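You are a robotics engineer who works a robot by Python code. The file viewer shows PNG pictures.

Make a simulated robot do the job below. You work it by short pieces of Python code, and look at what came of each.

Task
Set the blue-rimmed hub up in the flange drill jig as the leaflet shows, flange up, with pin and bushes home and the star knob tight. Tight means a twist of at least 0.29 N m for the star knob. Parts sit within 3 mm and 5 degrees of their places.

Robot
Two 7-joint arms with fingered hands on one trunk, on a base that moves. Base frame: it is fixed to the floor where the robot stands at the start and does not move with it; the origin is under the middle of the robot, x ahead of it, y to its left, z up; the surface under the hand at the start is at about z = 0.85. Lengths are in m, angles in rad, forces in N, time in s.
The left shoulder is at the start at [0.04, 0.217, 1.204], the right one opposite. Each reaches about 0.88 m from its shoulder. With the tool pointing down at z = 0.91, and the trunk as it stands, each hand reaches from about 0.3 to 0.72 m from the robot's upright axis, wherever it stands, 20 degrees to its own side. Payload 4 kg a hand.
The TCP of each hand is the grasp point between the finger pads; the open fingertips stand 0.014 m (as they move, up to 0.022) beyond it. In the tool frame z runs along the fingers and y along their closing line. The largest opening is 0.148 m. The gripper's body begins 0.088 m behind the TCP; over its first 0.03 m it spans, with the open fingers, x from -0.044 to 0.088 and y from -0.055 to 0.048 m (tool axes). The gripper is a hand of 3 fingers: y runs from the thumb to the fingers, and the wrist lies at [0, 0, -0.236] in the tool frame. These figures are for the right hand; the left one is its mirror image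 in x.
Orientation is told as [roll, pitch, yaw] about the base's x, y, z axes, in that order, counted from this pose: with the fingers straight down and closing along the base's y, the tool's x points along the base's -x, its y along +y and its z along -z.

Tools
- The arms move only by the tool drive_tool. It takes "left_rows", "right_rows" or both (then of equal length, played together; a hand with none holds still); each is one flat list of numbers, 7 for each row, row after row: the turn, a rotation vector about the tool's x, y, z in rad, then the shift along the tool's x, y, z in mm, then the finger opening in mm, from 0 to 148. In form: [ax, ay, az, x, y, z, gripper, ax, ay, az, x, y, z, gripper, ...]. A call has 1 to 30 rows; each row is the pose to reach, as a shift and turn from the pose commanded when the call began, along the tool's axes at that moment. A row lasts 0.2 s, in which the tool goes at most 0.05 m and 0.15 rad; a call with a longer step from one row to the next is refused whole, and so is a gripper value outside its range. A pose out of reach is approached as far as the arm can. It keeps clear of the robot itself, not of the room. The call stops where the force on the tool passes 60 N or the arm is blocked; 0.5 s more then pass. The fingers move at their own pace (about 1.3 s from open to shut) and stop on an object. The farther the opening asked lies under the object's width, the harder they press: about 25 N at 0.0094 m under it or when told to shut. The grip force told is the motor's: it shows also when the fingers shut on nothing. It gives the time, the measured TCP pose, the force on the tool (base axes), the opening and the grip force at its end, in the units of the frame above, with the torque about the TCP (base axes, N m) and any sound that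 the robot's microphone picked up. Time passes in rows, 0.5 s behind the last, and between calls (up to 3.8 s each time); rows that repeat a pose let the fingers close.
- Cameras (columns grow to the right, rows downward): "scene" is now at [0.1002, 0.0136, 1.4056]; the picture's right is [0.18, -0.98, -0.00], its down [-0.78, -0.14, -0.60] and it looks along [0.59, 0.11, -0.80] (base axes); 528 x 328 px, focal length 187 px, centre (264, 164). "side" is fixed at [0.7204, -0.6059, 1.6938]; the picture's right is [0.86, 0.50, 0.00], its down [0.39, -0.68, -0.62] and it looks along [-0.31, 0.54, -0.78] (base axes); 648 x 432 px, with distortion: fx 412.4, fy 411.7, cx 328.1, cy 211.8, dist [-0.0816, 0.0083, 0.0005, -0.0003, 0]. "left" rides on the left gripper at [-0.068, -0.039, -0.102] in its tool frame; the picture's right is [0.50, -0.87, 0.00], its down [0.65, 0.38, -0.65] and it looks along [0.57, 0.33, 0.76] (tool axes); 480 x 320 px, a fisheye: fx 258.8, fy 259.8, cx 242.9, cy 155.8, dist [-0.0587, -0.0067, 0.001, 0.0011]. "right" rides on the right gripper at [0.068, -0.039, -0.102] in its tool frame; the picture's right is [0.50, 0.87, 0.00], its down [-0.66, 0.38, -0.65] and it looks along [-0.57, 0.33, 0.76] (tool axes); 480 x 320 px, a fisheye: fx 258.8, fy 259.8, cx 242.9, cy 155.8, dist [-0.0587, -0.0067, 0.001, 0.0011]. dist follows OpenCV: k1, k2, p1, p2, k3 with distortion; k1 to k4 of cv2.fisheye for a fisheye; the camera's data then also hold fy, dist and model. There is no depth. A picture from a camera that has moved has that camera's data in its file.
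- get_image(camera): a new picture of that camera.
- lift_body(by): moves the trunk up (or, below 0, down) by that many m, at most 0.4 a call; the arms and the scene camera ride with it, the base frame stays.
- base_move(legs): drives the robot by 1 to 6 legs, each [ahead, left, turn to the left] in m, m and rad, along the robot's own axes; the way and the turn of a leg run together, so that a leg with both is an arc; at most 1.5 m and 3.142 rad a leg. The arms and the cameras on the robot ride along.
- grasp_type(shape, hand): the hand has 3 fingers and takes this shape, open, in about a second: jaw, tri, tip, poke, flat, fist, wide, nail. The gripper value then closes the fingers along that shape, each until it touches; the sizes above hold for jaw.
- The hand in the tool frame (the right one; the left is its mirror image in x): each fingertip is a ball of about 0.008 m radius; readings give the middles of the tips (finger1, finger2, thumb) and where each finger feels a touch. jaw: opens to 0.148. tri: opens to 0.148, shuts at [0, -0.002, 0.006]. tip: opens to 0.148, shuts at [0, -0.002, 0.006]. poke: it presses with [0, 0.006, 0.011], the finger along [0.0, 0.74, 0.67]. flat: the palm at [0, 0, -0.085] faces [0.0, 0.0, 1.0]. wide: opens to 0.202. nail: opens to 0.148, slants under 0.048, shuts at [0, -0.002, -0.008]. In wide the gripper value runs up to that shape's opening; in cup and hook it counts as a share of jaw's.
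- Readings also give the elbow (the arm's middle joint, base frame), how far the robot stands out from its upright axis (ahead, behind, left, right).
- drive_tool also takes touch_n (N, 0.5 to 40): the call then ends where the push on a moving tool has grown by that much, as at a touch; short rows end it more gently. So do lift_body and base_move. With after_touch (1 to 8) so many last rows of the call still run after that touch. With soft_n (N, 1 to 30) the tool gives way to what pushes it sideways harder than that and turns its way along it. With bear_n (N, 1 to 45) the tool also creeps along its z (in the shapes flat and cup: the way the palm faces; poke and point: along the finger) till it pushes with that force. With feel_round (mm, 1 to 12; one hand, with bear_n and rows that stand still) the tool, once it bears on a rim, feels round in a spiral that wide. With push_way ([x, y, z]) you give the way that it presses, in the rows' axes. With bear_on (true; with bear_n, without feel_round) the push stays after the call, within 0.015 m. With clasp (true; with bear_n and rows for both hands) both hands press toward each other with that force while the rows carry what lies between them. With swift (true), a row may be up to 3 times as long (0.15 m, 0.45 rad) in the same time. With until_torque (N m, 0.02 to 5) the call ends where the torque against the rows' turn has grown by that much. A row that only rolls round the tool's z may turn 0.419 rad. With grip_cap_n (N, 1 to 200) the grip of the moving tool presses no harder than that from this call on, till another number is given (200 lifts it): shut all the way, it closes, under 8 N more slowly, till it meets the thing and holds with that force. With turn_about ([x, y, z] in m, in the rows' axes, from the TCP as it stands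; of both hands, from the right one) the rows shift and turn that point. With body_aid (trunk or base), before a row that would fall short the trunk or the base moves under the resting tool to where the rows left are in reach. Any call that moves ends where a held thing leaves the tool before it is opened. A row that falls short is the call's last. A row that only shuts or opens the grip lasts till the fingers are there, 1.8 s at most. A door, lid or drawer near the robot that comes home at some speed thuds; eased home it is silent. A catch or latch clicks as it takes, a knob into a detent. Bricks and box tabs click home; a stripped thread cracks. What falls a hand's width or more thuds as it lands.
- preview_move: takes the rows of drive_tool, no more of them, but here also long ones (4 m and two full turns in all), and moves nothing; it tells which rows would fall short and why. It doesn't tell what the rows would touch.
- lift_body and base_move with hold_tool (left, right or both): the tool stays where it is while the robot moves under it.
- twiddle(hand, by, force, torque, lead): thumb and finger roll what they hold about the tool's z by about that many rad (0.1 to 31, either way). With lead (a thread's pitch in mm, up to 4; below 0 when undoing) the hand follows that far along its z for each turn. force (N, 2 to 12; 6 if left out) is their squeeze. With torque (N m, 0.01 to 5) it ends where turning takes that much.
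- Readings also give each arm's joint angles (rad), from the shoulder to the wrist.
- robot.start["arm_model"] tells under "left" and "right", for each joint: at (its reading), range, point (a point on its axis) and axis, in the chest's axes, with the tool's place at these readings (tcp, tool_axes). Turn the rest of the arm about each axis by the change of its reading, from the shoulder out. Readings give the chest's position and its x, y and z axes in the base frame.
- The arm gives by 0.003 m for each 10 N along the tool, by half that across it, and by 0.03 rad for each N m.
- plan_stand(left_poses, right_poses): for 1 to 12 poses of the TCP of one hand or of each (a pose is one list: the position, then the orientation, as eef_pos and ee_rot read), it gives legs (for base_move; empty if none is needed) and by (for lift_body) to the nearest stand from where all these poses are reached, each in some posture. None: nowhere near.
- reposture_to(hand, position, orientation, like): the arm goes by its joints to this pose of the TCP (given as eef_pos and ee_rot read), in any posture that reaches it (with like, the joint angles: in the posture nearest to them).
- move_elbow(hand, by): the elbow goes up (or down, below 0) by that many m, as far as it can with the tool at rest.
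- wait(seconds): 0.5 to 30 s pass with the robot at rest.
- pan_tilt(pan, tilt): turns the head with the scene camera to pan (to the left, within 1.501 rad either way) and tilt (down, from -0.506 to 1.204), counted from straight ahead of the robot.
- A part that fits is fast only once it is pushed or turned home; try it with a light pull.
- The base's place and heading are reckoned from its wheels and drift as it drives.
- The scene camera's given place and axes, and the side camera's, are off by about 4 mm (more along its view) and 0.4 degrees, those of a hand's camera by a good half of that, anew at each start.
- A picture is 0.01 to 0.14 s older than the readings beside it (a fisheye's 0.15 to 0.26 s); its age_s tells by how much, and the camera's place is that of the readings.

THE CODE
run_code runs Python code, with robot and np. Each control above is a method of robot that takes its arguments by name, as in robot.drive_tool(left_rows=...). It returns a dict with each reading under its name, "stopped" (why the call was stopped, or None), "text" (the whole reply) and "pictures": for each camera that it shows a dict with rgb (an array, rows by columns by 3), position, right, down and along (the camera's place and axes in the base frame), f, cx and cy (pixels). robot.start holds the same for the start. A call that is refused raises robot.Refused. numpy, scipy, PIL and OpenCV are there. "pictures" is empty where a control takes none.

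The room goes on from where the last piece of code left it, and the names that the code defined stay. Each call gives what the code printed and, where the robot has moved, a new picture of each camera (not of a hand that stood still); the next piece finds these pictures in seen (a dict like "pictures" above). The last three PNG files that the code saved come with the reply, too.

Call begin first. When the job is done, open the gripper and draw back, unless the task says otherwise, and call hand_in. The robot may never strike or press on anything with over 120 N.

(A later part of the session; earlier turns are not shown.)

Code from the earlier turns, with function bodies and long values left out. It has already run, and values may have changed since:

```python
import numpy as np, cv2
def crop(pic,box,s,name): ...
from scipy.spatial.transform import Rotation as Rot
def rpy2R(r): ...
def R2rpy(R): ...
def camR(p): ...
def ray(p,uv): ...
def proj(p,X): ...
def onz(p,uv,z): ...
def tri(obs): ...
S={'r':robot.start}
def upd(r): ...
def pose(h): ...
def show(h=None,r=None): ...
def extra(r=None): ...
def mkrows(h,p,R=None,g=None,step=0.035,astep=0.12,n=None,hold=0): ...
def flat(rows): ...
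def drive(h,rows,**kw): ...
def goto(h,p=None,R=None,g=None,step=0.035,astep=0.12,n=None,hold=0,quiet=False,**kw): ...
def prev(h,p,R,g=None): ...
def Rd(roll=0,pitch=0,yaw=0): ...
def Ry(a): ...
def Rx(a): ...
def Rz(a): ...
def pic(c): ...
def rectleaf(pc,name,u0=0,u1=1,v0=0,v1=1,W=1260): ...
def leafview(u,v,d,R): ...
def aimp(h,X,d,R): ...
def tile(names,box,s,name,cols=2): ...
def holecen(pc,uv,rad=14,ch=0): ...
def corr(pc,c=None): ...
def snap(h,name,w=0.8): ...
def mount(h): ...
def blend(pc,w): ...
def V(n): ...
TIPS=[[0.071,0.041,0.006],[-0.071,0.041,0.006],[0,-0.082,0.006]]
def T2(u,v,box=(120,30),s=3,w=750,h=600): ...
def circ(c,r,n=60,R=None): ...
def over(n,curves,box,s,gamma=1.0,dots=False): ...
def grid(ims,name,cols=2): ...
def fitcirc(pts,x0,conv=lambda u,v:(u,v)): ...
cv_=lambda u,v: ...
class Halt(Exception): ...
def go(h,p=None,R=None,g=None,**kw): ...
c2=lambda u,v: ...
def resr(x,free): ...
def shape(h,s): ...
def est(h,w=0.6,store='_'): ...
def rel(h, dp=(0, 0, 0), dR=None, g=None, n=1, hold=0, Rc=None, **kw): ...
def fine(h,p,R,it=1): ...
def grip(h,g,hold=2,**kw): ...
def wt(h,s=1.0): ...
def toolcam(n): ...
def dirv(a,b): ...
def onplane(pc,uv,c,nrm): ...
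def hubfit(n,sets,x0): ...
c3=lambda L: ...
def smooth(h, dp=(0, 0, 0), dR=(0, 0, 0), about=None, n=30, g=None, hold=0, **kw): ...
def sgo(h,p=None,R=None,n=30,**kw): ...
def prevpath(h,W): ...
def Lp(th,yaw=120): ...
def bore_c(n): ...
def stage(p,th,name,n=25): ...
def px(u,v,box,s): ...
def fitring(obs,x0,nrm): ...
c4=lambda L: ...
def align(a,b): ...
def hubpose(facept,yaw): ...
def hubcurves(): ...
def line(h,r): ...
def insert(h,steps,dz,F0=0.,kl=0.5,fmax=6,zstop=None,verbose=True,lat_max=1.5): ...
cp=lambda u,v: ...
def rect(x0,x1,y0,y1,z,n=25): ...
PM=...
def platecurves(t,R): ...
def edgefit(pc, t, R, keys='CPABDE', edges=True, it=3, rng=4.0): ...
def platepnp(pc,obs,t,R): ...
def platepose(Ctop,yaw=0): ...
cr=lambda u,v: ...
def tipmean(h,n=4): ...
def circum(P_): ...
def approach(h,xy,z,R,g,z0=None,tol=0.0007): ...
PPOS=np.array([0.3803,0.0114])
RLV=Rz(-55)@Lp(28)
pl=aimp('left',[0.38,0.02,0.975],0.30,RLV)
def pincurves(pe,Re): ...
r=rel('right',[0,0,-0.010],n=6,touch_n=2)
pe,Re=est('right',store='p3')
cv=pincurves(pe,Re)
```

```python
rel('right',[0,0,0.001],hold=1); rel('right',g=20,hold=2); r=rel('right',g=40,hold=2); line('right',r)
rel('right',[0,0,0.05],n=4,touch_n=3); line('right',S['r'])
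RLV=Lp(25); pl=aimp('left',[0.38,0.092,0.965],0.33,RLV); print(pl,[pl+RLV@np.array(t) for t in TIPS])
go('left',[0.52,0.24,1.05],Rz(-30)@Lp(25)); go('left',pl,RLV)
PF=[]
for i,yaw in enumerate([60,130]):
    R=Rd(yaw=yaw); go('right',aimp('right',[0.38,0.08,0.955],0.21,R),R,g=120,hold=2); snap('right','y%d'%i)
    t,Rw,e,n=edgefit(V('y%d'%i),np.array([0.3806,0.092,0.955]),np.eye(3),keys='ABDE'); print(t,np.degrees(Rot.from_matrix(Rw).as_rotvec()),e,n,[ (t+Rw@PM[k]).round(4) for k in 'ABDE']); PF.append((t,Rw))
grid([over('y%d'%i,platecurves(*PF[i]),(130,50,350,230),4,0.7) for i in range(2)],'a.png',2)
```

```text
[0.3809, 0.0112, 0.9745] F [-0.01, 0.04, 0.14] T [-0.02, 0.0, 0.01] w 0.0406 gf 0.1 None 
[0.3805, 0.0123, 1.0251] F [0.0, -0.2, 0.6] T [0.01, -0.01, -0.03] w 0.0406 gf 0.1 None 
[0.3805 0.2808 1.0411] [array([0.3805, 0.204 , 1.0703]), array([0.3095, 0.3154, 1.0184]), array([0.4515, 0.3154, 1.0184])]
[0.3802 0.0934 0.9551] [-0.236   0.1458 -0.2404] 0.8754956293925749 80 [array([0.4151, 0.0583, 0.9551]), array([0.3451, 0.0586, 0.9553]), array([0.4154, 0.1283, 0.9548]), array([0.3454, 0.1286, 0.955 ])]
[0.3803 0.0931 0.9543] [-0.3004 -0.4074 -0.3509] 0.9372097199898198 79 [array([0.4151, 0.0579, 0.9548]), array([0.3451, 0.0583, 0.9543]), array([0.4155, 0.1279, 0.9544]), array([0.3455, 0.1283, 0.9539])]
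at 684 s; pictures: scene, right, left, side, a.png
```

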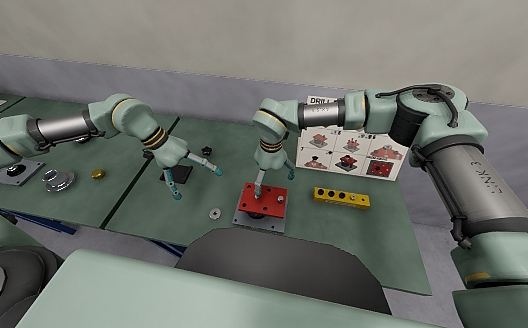

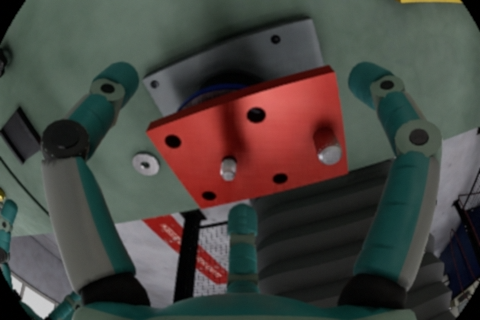

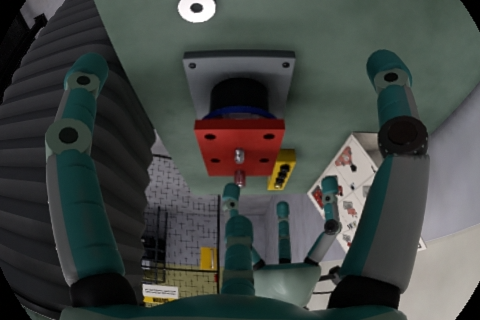

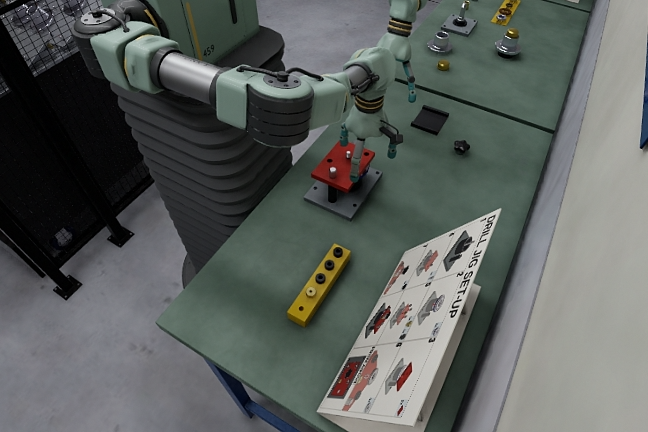

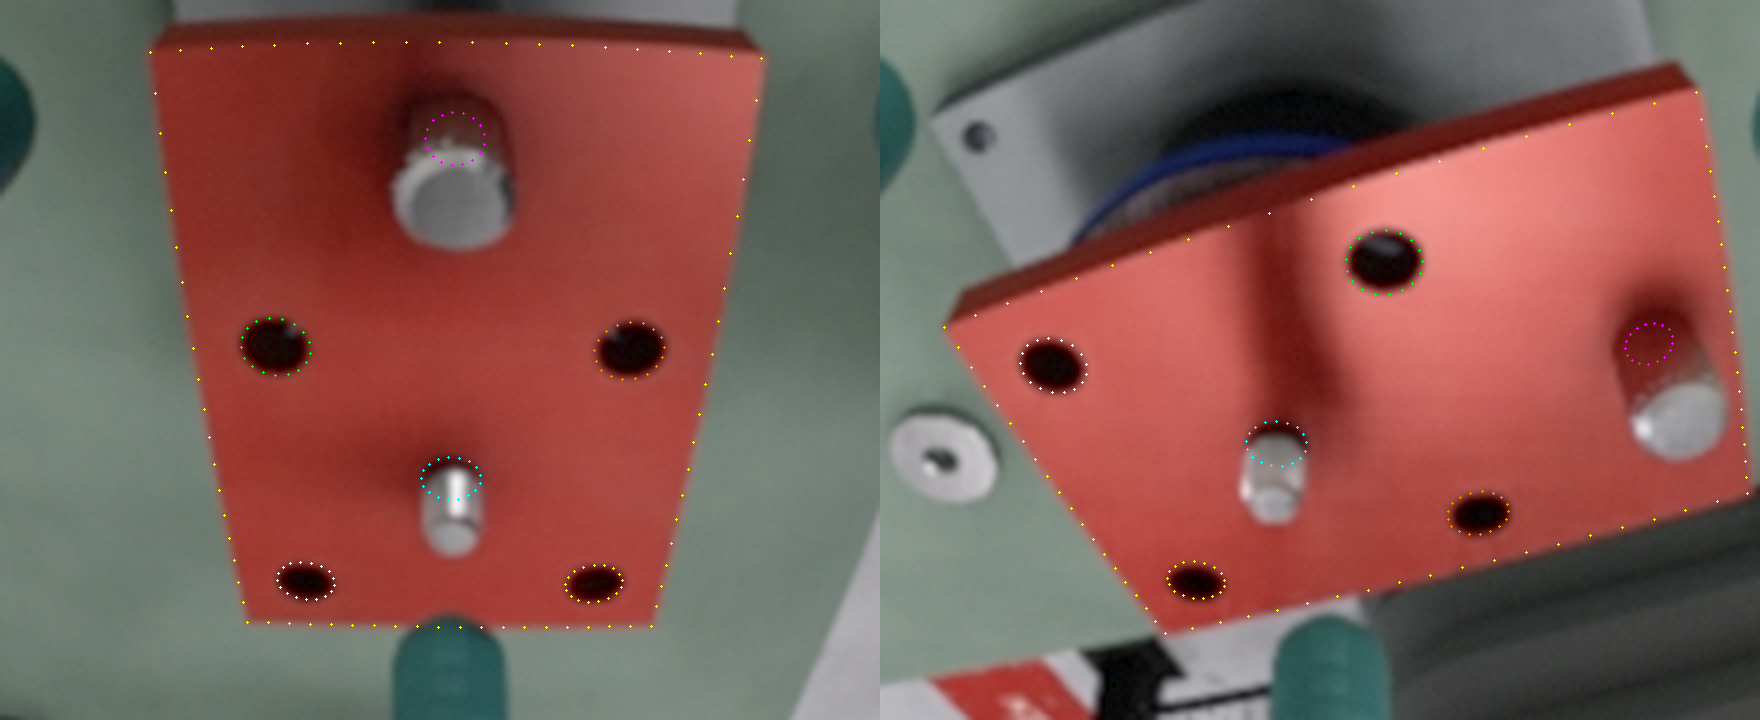

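```python
CR=np.array([0.3805,0.0924])
def pickbush(y,name):
    go('right',[0.47,y+0.03,1.02],Rd(yaw=120),g=34)
    pe,Re=approach('right',[0.4804,y],0.9015,Rd(yaw=120),34,z0=0.93)
    r=rel('right',[0,0,-0.007],n=9,touch_n=2); line('right',r)
    pe,Re=est('right',w=0.5); print('touch z',pe,S['r']['right_mean force'])
    F=S['r']['right_mean force'][2]
    rel('right',[0,0,0.0008+max(F,0)/2000],hold=1); pe,Re=est('right',w=0.5); print('grip at',pe,S['r']['right_mean force'])
    rel('right',g=26,hold=2); r=rel('right',g=10,hold=3,grip_cap_n=14); line('right',r)
    pg,Rg=est('right',store=name); print('gripped',pg); 
    return pg
pg=pickbush(-0.2573,'z0')
r=rel('right',[0,0,0.03],n=12,touch_n=5); line('right',r); snap('right','z1')
tile(['z0','z1'],(190,80,300,190),7,'a.png')
```

```text
approach err mm [0.3795 0.4534 0.0394] [-0.0377  0.0358 -0.0972]
[0.481, -0.2563, 0.8968] F [-0.3, -0.3, 0.8] T [-0.04, 0.0, -0.03] w 0.0354 gf 0.1 [[0.0221, 0.0095, 0.015], None, None] stopped in row 9 (right hand): the force
touch z [ 0.4811 -0.2565  0.8966] [0.17, -0.02, 0.81]
grip at [ 0.4812 -0.2563  0.899 ] [0.15, 0.08, -0.01]
[0.4806, -0.2564, 0.898] F [-0.15, -0.18, -0.09] T [0.0, 0.02, 0.02] w 0.0265 gf 12.4 [[0.0105, 0.0061, 0.0036], [-0.0081, 0.0054, 0.0042], [0.0002, -0.0102, 0.0042]] 
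gripped [ 0.4811 -0.2563  0.8988]
[0.4811, -0.2562, 0.9281] F [-0.7, -0.7, -1.3] T [-0.02, -0.01, -0.01] w 0.0261 gf 14.3 [[0.0104, 0.005, 0.0044], [-0.0094, 0.006, 0.0042], [0.0, -0.0111, 0.0044]]
at 706 s; pictures: scene, right, side, a.png
```

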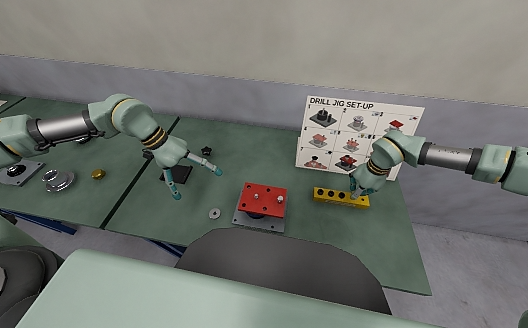

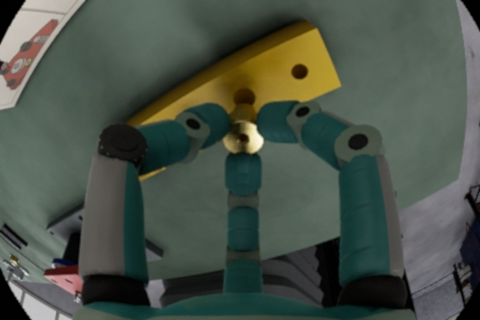

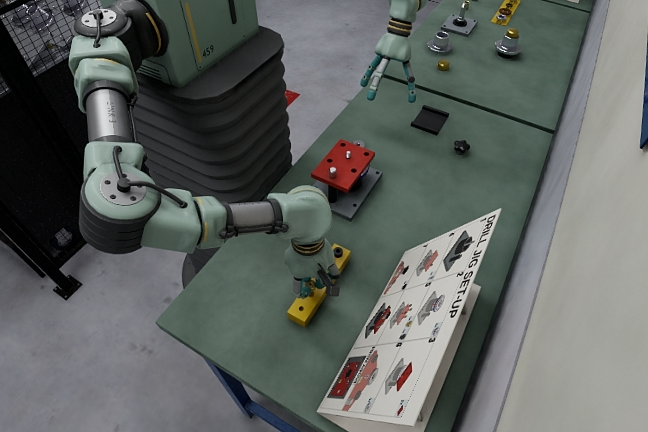

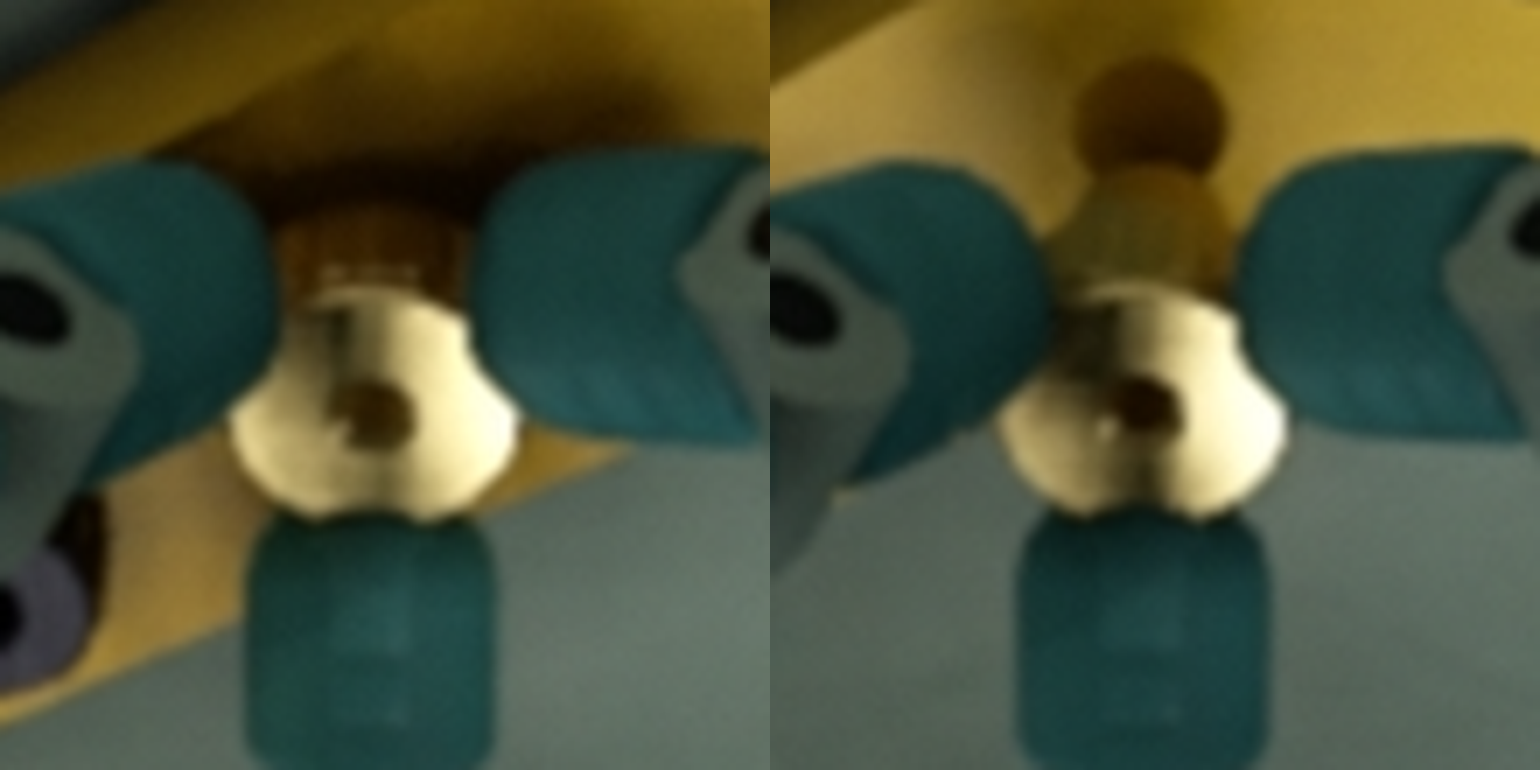

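```python
def bushcurves(pe,Re,H): return [circ(pe+Re@[0,0,z],r,16,Re) for z,r in [(0.003,0.011),(0.015,0.011),(0.027,0.0068)]]+[circ([*H,0.955],0.007,16)]
def look2(H,tag):
    pe,Re=est('right',store=tag+'r'); snap('left',tag+'l',0); cv=bushcurves(pe,Re,H)
    c=proj(V(tag+'l'),[*H,0.97])[0].round().astype(int)
    grid([over(tag+'r',cv,(205,80,285,170),9,0.6),over(tag+'l',cv,(int(c[0])-30,int(c[1])-34,int(c[0])+30,int(c[1])+34),12,0.6)],'a.png',2); print(pe); return pe
def overhole(k,yaw):
    H=CR+PM[k][:2]; R=Rd(yaw=yaw)
    p0=pose('right')[0]; go('right',[p0[0]-0.01,p0[1]+0.02,1.03],None,step=0.025); go('right',[*H,1.03],R,step=0.025)
    pe,Re=est('right'); r=rel('right',np.array([*H,0.989])-pe,Rot.from_matrix(R@Re.T).as_rotvec(),n=10,touch_n=3)
    if r['stopped']: line('right',r); raise Halt('touch')
    for i in range(3):
        pe,Re=est('right'); e=np.array([*H,0.989])-pe
        if np.linalg.norm(e[:2])<0.0006: break
        if i<2: rel('right',e*0.7)
    print('err',-e*1000); return H
H=overhole('B',60); look2(H,'zB')
```

```text
err [ 0.27    0.1532 -0.8824]
[0.3458 0.0574 0.9879]
at 716 s; pictures: scene, right, side, a.png
```

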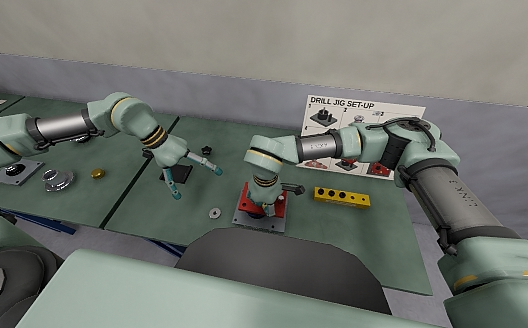

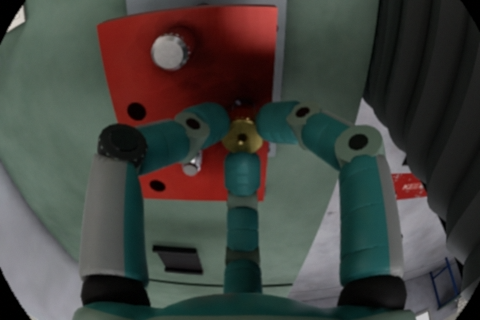

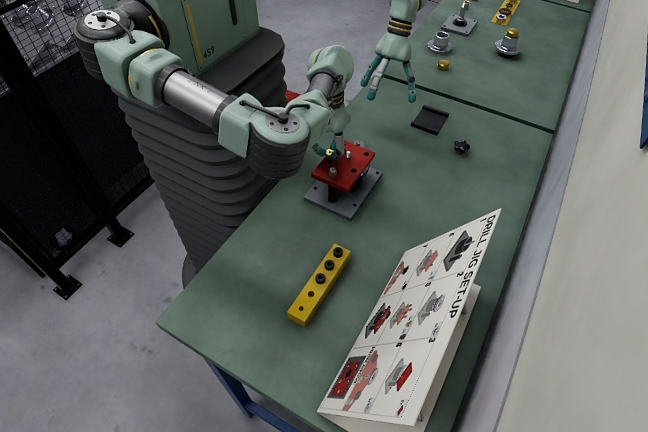

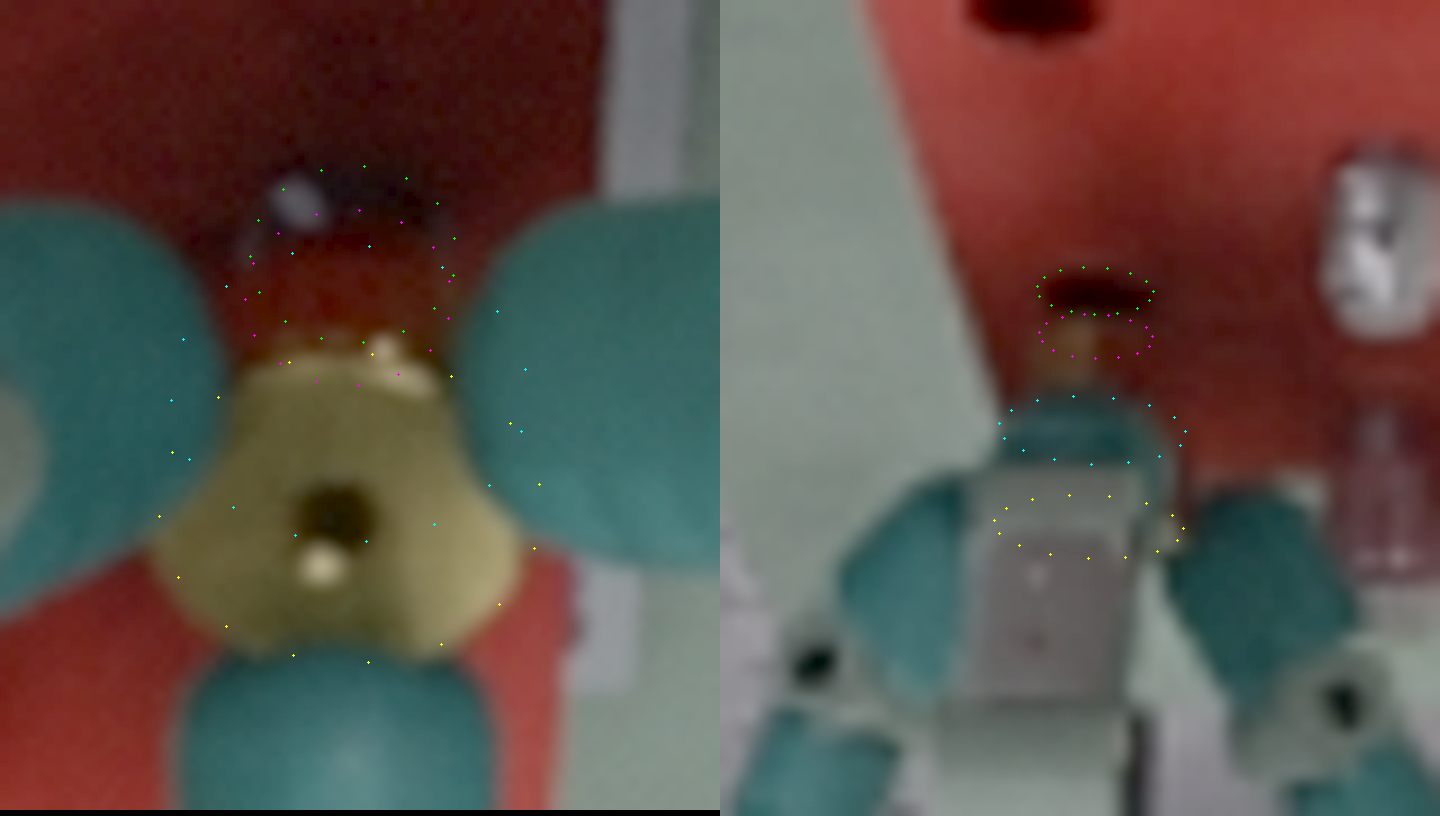

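```python
rel('right',[-0.0006,0,-0.002],n=2,hold=3)
print(insert('right',16,0.0013,F0=-0.3,kl=0.5,fmax=3.5,zstop=0.964)); look2(H,'zB2')
```

```text
[0.3458, 0.0579, 0.9854] F [-0.35, 0.25, -0.77] T [-0.02, 0.01, 0.0] w 0.026 gf 13.6 [[0.0097, 0.0056, 0.0043], [-0.0084, 0.0054, 0.0047], [-0.0009, -0.0109, 0.004]] 
[0.3456, 0.0574, 0.9825] F [0.17, 0.19, -0.6] T [0.03, -0.01, 0.02] w 0.026 gf 13.8 [[0.0106, 0.0046, 0.0039], [-0.0089, 0.0044, 0.0043], [-0.0003, -0.0118, 0.0041]] 
[0.3448, 0.0568, 0.9823] F [0.06, -0.15, -0.38] T [-0.02, 0.03, 0.04] w 0.026 gf 13.6 [[0.0097, 0.0048, 0.0041], [-0.0095, 0.0066, 0.0041], [-0.0002, -0.0117, 0.0044]] 
[0.345, 0.0572, 0.9823] F [1.21, 0.22, 1.52] T [0.0, -0.01, 0.01] w 0.0259 gf 13.8 [[0.0099, 0.0052, 0.0042], [-0.0088, 0.0063, 0.0026], [-0.0002, -0.0107, 0.0039]] 
[0.3452, 0.0565, 0.9802] F [0.7, 0.24, -0.29] T [-0.01, 0.02, 0.0] w 0.0259 gf 14.2 [[0.0107, 0.0053, 0.004], [-0.0085, 0.006, 0.0041], [0.0, -0.011, 0.0041]] 
[0.346, 0.0563, 0.9785] F [0.05, 0.03, -0.46] T [-0.03, -0.03, 0.04] w 0.0269 gf 13.9 [[0.0093, 0.0044, 0.0037], [-0.0088, 0.0046, 0.0026], [0.0002, -0.0109, 0.0036]] 
[0.3465, 0.0562, 0.9781] F [-0.07, 0.05, -0.7] T [-0.02, -0.01, -0.01] w 0.0258 gf 14.1 [[0.0104, 0.0051, 0.0035], [-0.0091, 0.0051, 0.0031], [0.0, -0.0105, 0.0038]] 
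[0.3464, 0.0577, 0.9756] F [0.08, -0.12, -0.52] T [0.02, 0.0, 0.0] w 0.0257 gf 13.9 [[0.0109, 0.005, 0.0041], [-0.009, 0.0065, 0.0025], [0.0, -0.0111, 0.0036]] 
[0.3463, 0.057, 0.974] F [0.21, 0.02, -0.17] T [-0.01, -0.02, -0.01] w 0.0257 gf 13.4 [[0.01, 0.0049, 0.0043], [-0.009, 0.0057, 0.0026], [0.0, -0.0116, 0.0047]] 
[0.3466, 0.0569, 0.9724] F [0.01, 0.24, -0.51] T [0.0, -0.02, -0.01] w 0.0257 gf 13.5 [[0.0097, 0.0049, 0.0045], [-0.0086, 0.0053, 0.0036], [-0.0002, -0.0108, 0.0042]] 
[0.3464, 0.0571, 0.972] F [0.55, -0.2, -0.33] T [0.04, -0.01, 0.0] w 0.0257 gf 13.9 [[0.0099, 0.005, 0.0041], [-0.0087, 0.0054, 0.0038], [-0.0004, -0.011, 0.0041]] 
[0.3463, 0.058, 0.9706] F [-0.24, 0.06, 0.61] T [-0.01, 0.01, 0.04] w 0.0257 gf 14.1 [[0.01, 0.0044, 0.0037], [-0.0087, 0.0065, 0.0037], [-0.0004, -0.0109, 0.0033]] 
[0.3466, 0.0579, 0.9706] F [-0.25, -0.08, 0.83] T [0.01, 0.02, -0.01] w 0.0257 gf 14.0 [[0.0101, 0.0043, 0.0036], [-0.0089, 0.0056, 0.0032], [-0.0001, -0.0111, 0.004]] 
[0.3453, 0.0575, 0.9694] F [-1.24, -0.16, 4.21] T [0.05, 0.0, 0.0] w 0.0261 gf 14.0 [[0.0103, 0.0059, 0.0034], [-0.0087, 0.0055, 0.0031], [0.0002, -0.0115, 0.0043]] 
force
[0.3458 0.0586 0.9694]
at 734 s; pictures: scene, right, side, a.png
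```

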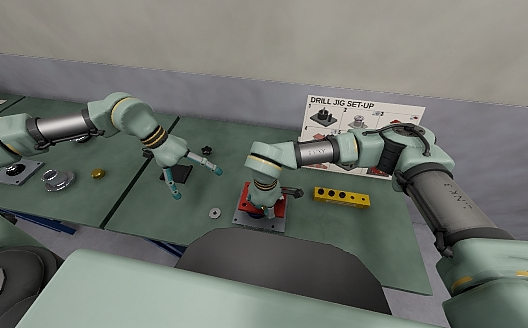

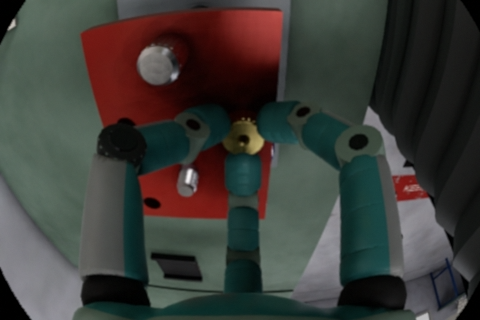

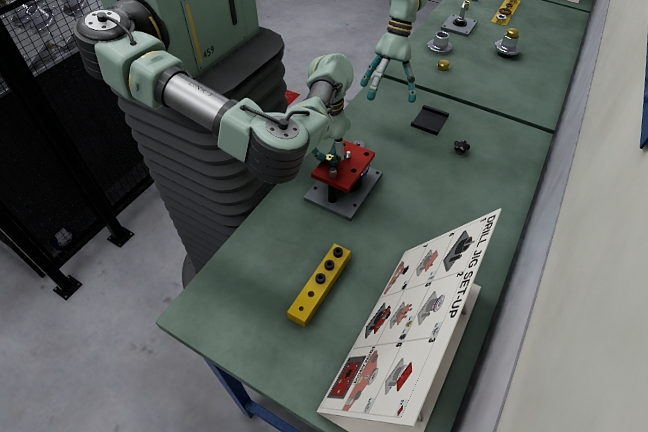

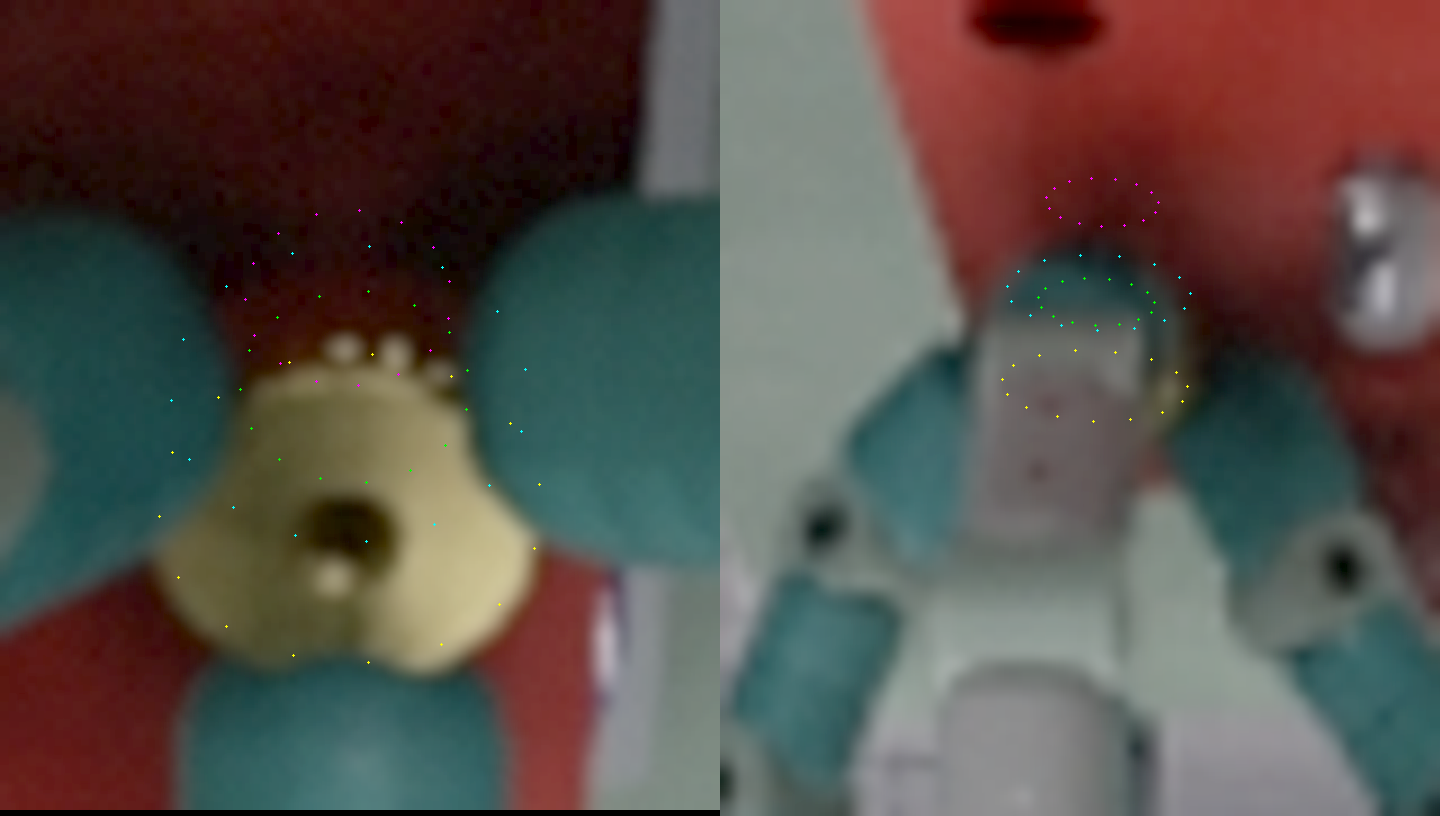

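```python
def release(h='right',g=34):
    rel(h,[0,0,0.0008],hold=1); rel(h,g=24,hold=2); r=rel(h,g=g,hold=2); line(h,r)
    r=rel(h,[0,0,0.06],n=5,touch_n=3); line(h,r)
    if r['stopped']: raise Halt('touch on the way up')
release()
go('right',[0.42,-0.08,1.03],Rd(yaw=100))
pg=pickbush(-0.2175,'z2')
r=rel('right',[0,0,0.03],n=12,touch_n=5); line('right',r)
if r['stopped'] or r['right_gripper_force']<8: raise Halt('pick')
H=overhole('A',60); look2(H,'zA')
```

```text
[0.3461, 0.057, 0.9688] F [-0.25, 0.15, 0.79] T [-0.02, -0.01, 0.03] w 0.035 gf 0.0 None 
[0.3445, 0.0574, 1.0278] F [-1.0, 0.3, 0.3] T [0.01, 0.01, 0.01] w 0.0349 gf 0.1 None 
approach err mm [ 0.7167 -0.9262  0.3555] [-0.1177  0.0297 -0.0012]
[0.4809, -0.2182, 0.8978] F [0.4, -0.4, 0.9] T [0.0, 0.03, 0.01] w 0.0349 gf 0.0 [[0.0199, 0.0117, 0.0151], None, None] stopped in row 9 (right hand): the force
touch z [ 0.4815 -0.2178  0.8975] [0.34, -0.09, 0.64]
grip at [ 0.4814 -0.2177  0.8979] [0.22, -0.13, 0.16]
[0.4813, -0.2184, 0.8976] F [0.05, 0.12, 0.18] T [-0.04, -0.01, 0.0] w 0.0176 gf 13.7 [[0.0089, 0.0055, 0.0054], [-0.01, 0.0069, 0.0057], [-0.0006, -0.0105, 0.0052]] 
gripped [ 0.4814 -0.2177  0.8977]
[0.4814, -0.2174, 0.9284] F [-0.1, 0.2, -0.8] T [-0.01, -0.04, 0.0] w 0.0177 gf 13.9 [[0.0093, 0.0059, 0.0053], [-0.0101, 0.0064, 0.0049], [-0.0007, -0.0099, 0.0049]] 
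err [-0.801   0.8278 -0.849 ]
[0.4154 0.0572 0.9881]
at 773 s; pictures: scene, right, side, a.png
```

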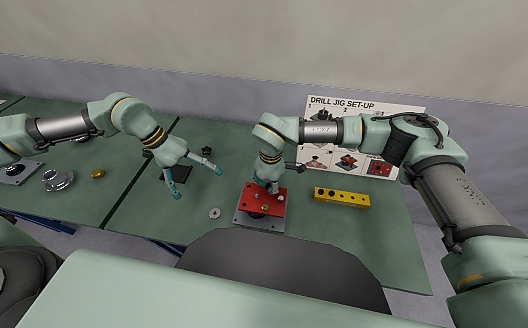

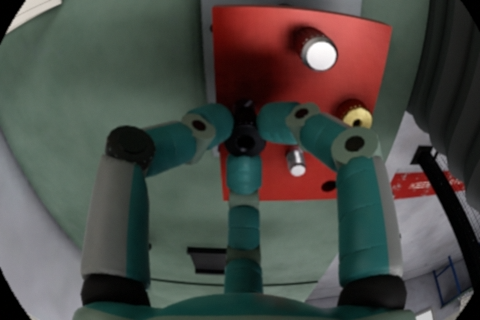

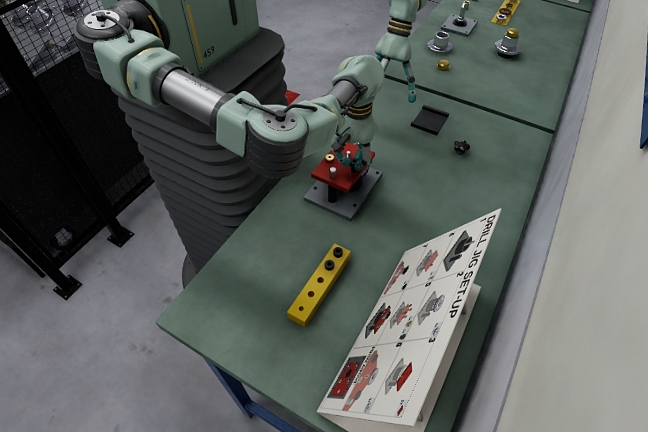

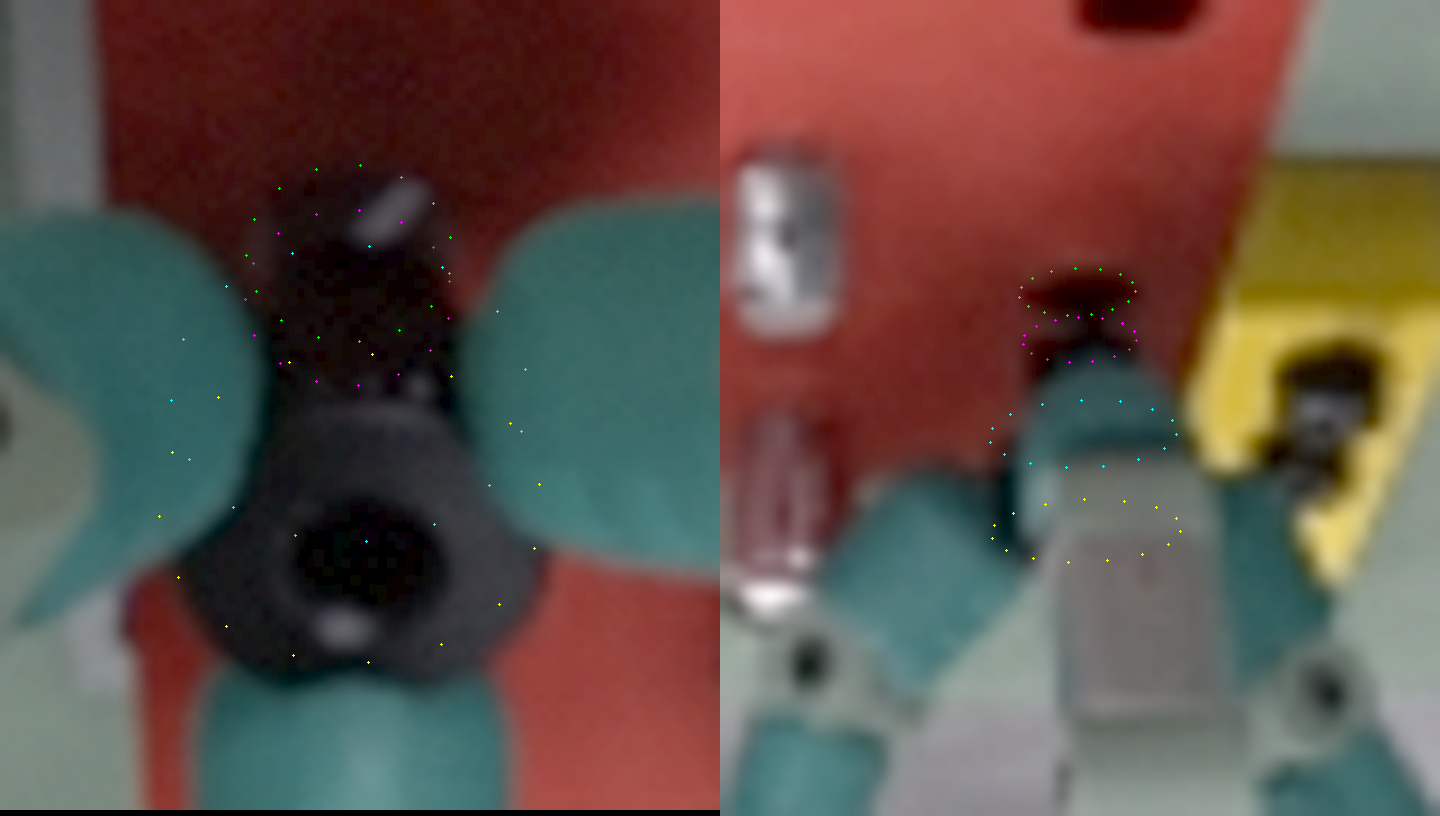

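```python
rel('right',[0.0007,-0.0006,-0.003],n=2,hold=3)
print(insert('right',18,0.0013,F0=-0.4,kl=0.5,fmax=3.5,zstop=0.964)); look2(H,'zA2')
```

```text
[0.4154, 0.0573, 0.9852] F [-0.04, 0.03, -0.59] T [0.02, -0.01, 0.02] w 0.0185 gf 13.4 [[0.009, 0.0072, 0.0045], [-0.0096, 0.0073, 0.0058], [-0.0001, -0.0094, 0.0056]] 
[0.4162, 0.0573, 0.9845] F [-0.07, 0.05, -0.16] T [0.0, -0.04, 0.0] w 0.0179 gf 13.9 [[0.009, 0.0077, 0.0052], [-0.0104, 0.0065, 0.0052], [0.0004, -0.01, 0.0054]] 
[0.4168, 0.0574, 0.9826] F [0.06, 0.31, -0.25] T [-0.01, 0.02, 0.01] w 0.0183 gf 13.9 [[0.0088, 0.0072, 0.0047], [-0.0097, 0.007, 0.005], [0.0, -0.0093, 0.005]] 
[0.4167, 0.0564, 0.982] F [0.0, -0.07, -0.43] T [0.0, -0.01, -0.01] w 0.0183 gf 14.3 [[0.0094, 0.0069, 0.005], [-0.0097, 0.0064, 0.0048], [0.0001, -0.0108, 0.0044]] 
[0.4159, 0.0553, 0.9798] F [0.13, -0.02, -0.57] T [0.0, 0.0, 0.0] w 0.0183 gf 14.2 [[0.0095, 0.0066, 0.0052], [-0.0103, 0.0067, 0.0051], [0.0005, -0.0102, 0.0043]] 
[0.4168, 0.0568, 0.9783] F [-0.03, -0.8, -0.49] T [-0.05, -0.03, 0.0] w 0.0183 gf 14.1 [[0.0086, 0.0073, 0.0049], [-0.01, 0.0074, 0.0045], [0.0006, -0.0095, 0.0048]] 
[0.4169, 0.0554, 0.9775] F [0.08, -0.21, -0.4] T [0.01, 0.0, 0.0] w 0.0183 gf 13.6 [[0.0082, 0.0067, 0.0054], [-0.0099, 0.0071, 0.0047], [-0.0005, -0.0103, 0.0047]] 
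[0.4169, 0.0556, 0.9758] F [0.44, 0.28, -0.26] T [0.04, 0.0, -0.02] w 0.0182 gf 13.9 [[0.0087, 0.0071, 0.0044], [-0.0098, 0.0072, 0.0048], [0.0005, -0.01, 0.0052]] 
[0.4171, 0.0563, 0.9748] F [-0.15, -0.68, -0.34] T [-0.04, 0.0, 0.01] w 0.018 gf 13.9 [[0.0088, 0.0069, 0.0052], [-0.0103, 0.007, 0.0056], [-0.0002, -0.0102, 0.0046]] 
[0.4164, 0.0566, 0.9743] F [0.34, -0.25, -0.31] T [-0.01, 0.0, -0.01] w 0.0178 gf 14.1 [[0.0089, 0.0066, 0.005], [-0.0098, 0.0076, 0.0053], [-0.0001, -0.0086, 0.0053]] 
[0.4161, 0.0555, 0.9717] F [-0.25, 0.08, -0.4] T [-0.01, 0.0, -0.02] w 0.0178 gf 14.9 [[0.009, 0.0068, 0.0046], [-0.0096, 0.006, 0.0038], [-0.0001, -0.0093, 0.0054]] 
[0.4158, 0.0549, 0.9709] F [0.45, -0.1, -0.34] T [0.02, -0.03, 0.02] w 0.0178 gf 14.1 [[0.0092, 0.0069, 0.0051], [-0.0102, 0.0064, 0.0046], [-0.0008, -0.0083, 0.0054]] 
[0.4172, 0.0553, 0.9688] F [-0.3, 0.38, -0.55] T [0.0, 0.02, -0.01] w 0.0178 gf 14.2 [[0.0088, 0.0077, 0.0047], [-0.0101, 0.0069, 0.005], [0.0002, -0.0085, 0.0048]] 
[0.4172, 0.0558, 0.9683] F [-0.44, -0.58, 2.0] T [-0.01, -0.02, -0.01] w 0.0178 gf 14.3 [[0.0086, 0.0067, 0.0047], [-0.0101, 0.0076, 0.0051], [-0.0005, -0.0102, 0.0061]] 
[0.4158, 0.0564, 0.9683] F [0.8, -0.64, 3.4] T [0.0, -0.04, -0.03] w 0.0178 gf 13.5 [[0.0085, 0.0072, 0.0053], [-0.0104, 0.007, 0.0049], [0.0006, -0.0102, 0.0059]] 
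force
[0.4162 0.0564 0.9683]
at 791 s; pictures: scene, right, side, a.png
```

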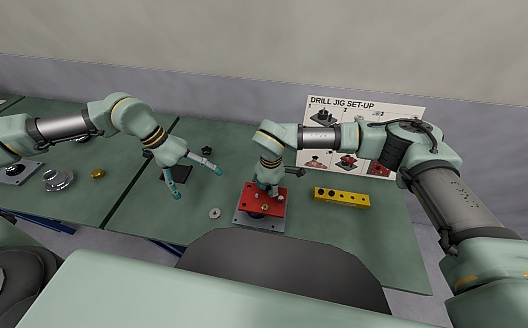

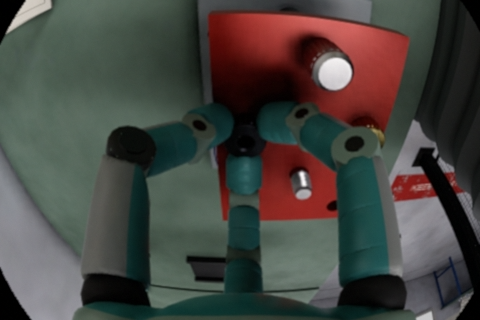

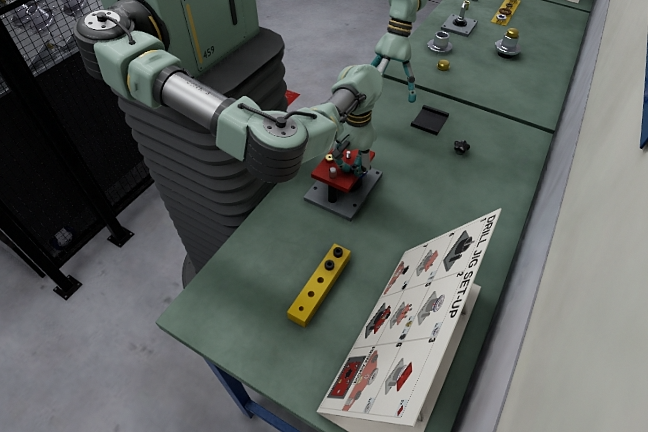

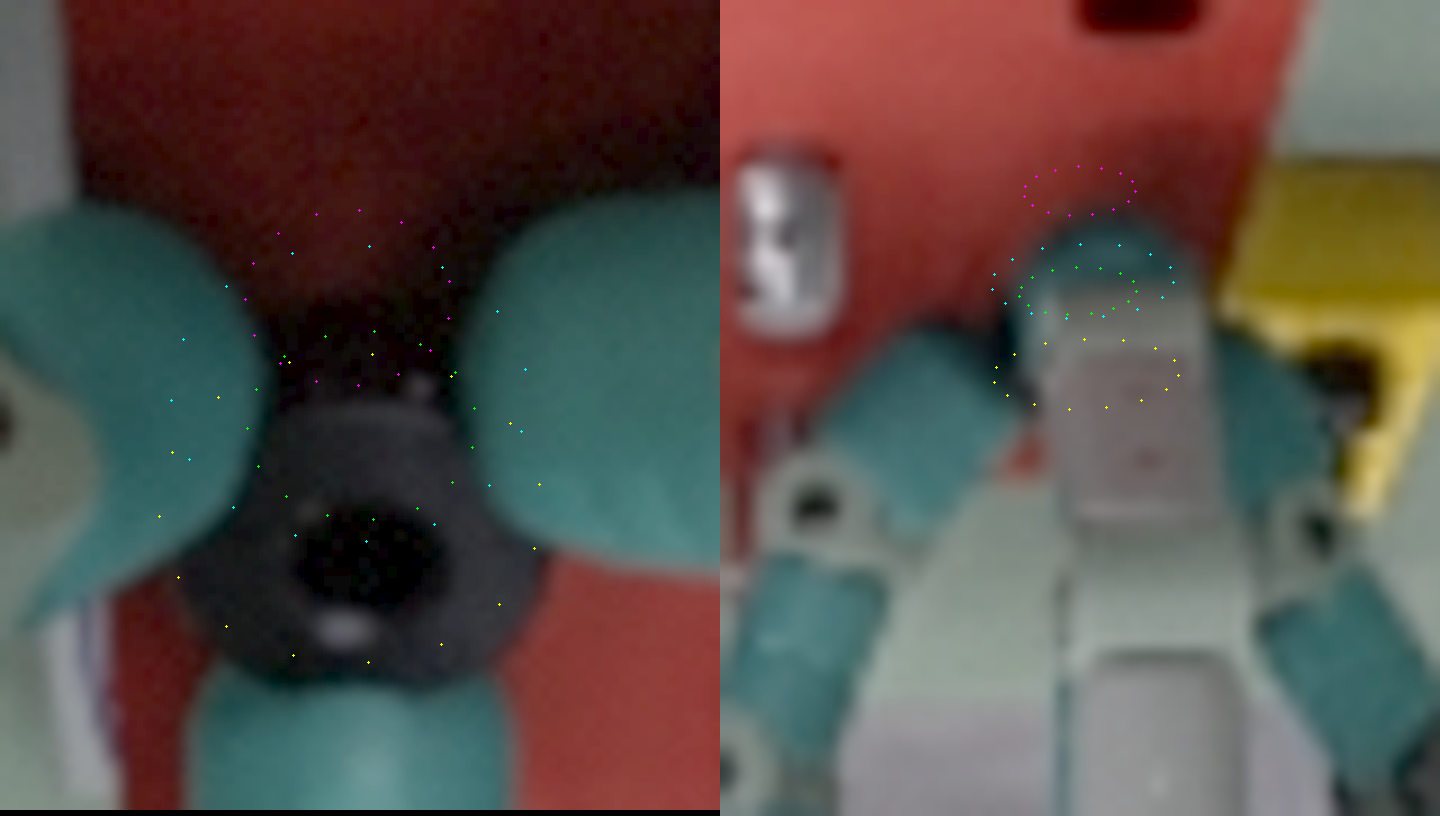

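```python
release()
rel('left',[0,0.06,0.01],n=3)
go('right',[0.45,-0.08,1.03],Rd(yaw=100))
pg=pickbush(-0.1776,'z3')
r=rel('right',[0,0,0.03],n=12,touch_n=5); line('right',r)
if r['stopped'] or r['right_gripper_force']<8: raise Halt('pick')
H=overhole('D',120); look2(H,'zD'); tp,tt=tipmean('right'); print(circum(tp),circum(tt))
```

```text
[0.4165, 0.0563, 0.9695] F [0.37, -0.27, 4.24] T [-0.01, 0.09, 0.04] w 0.0353 gf 0.0 [[0.0234, 0.0137, 0.0164], [-0.0222, 0.0151, 0.0155], None] 
[0.4179, 0.0548, 1.0272] F [-0.4, 0.2, 0.2] T [0.01, -0.01, 0.03] w 0.0344 gf 0.1 None 
approach err mm [ 0.0754  0.4512 -0.3623] [ 0.1687 -0.0556  0.1244]
[0.4802, -0.1773, 0.8972] F [-0.4, -0.2, 1.7] T [0.01, -0.02, 0.01] w 0.0346 gf 0.0 [None, [-0.0192, 0.0142, 0.0148], [-0.0024, -0.0273, 0.0151]] stopped in row 9 (right hand): the force
touch z [ 0.4802 -0.1766  0.8977] [0.02, -0.19, 0.82]
grip at [ 0.4797 -0.1775  0.8979] [0.05, -0.32, 0.29]
[0.4792, -0.1779, 0.8977] F [-0.33, 0.0, -0.21] T [-0.01, 0.01, 0.02] w 0.0254 gf 10.2 [[0.0093, 0.0046, 0.0048], [-0.0082, 0.0052, 0.0038], [0.0018, -0.0119, 0.0038]] 
gripped [ 0.4797 -0.1775  0.8977]
[0.4801, -0.1759, 0.9279] F [0.6, 0.2, -0.6] T [-0.01, 0.01, -0.01] w 0.0254 gf 9.5 [[0.0098, 0.0052, 0.0034], [-0.0075, 0.0052, 0.004], [0.0005, -0.0109, 0.004]] 
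err [ 0.65   -0.2844 -0.0374]
[0.4162 0.1272 0.989 ]
(array([ 0.0014, -0.0006]), np.float64(0.016059687525073755)) (array([ 0.0005, -0.0013]), np.float64(0.010845046159221649))
at 830 s; pictures: scene, right, left, side, a.png
```

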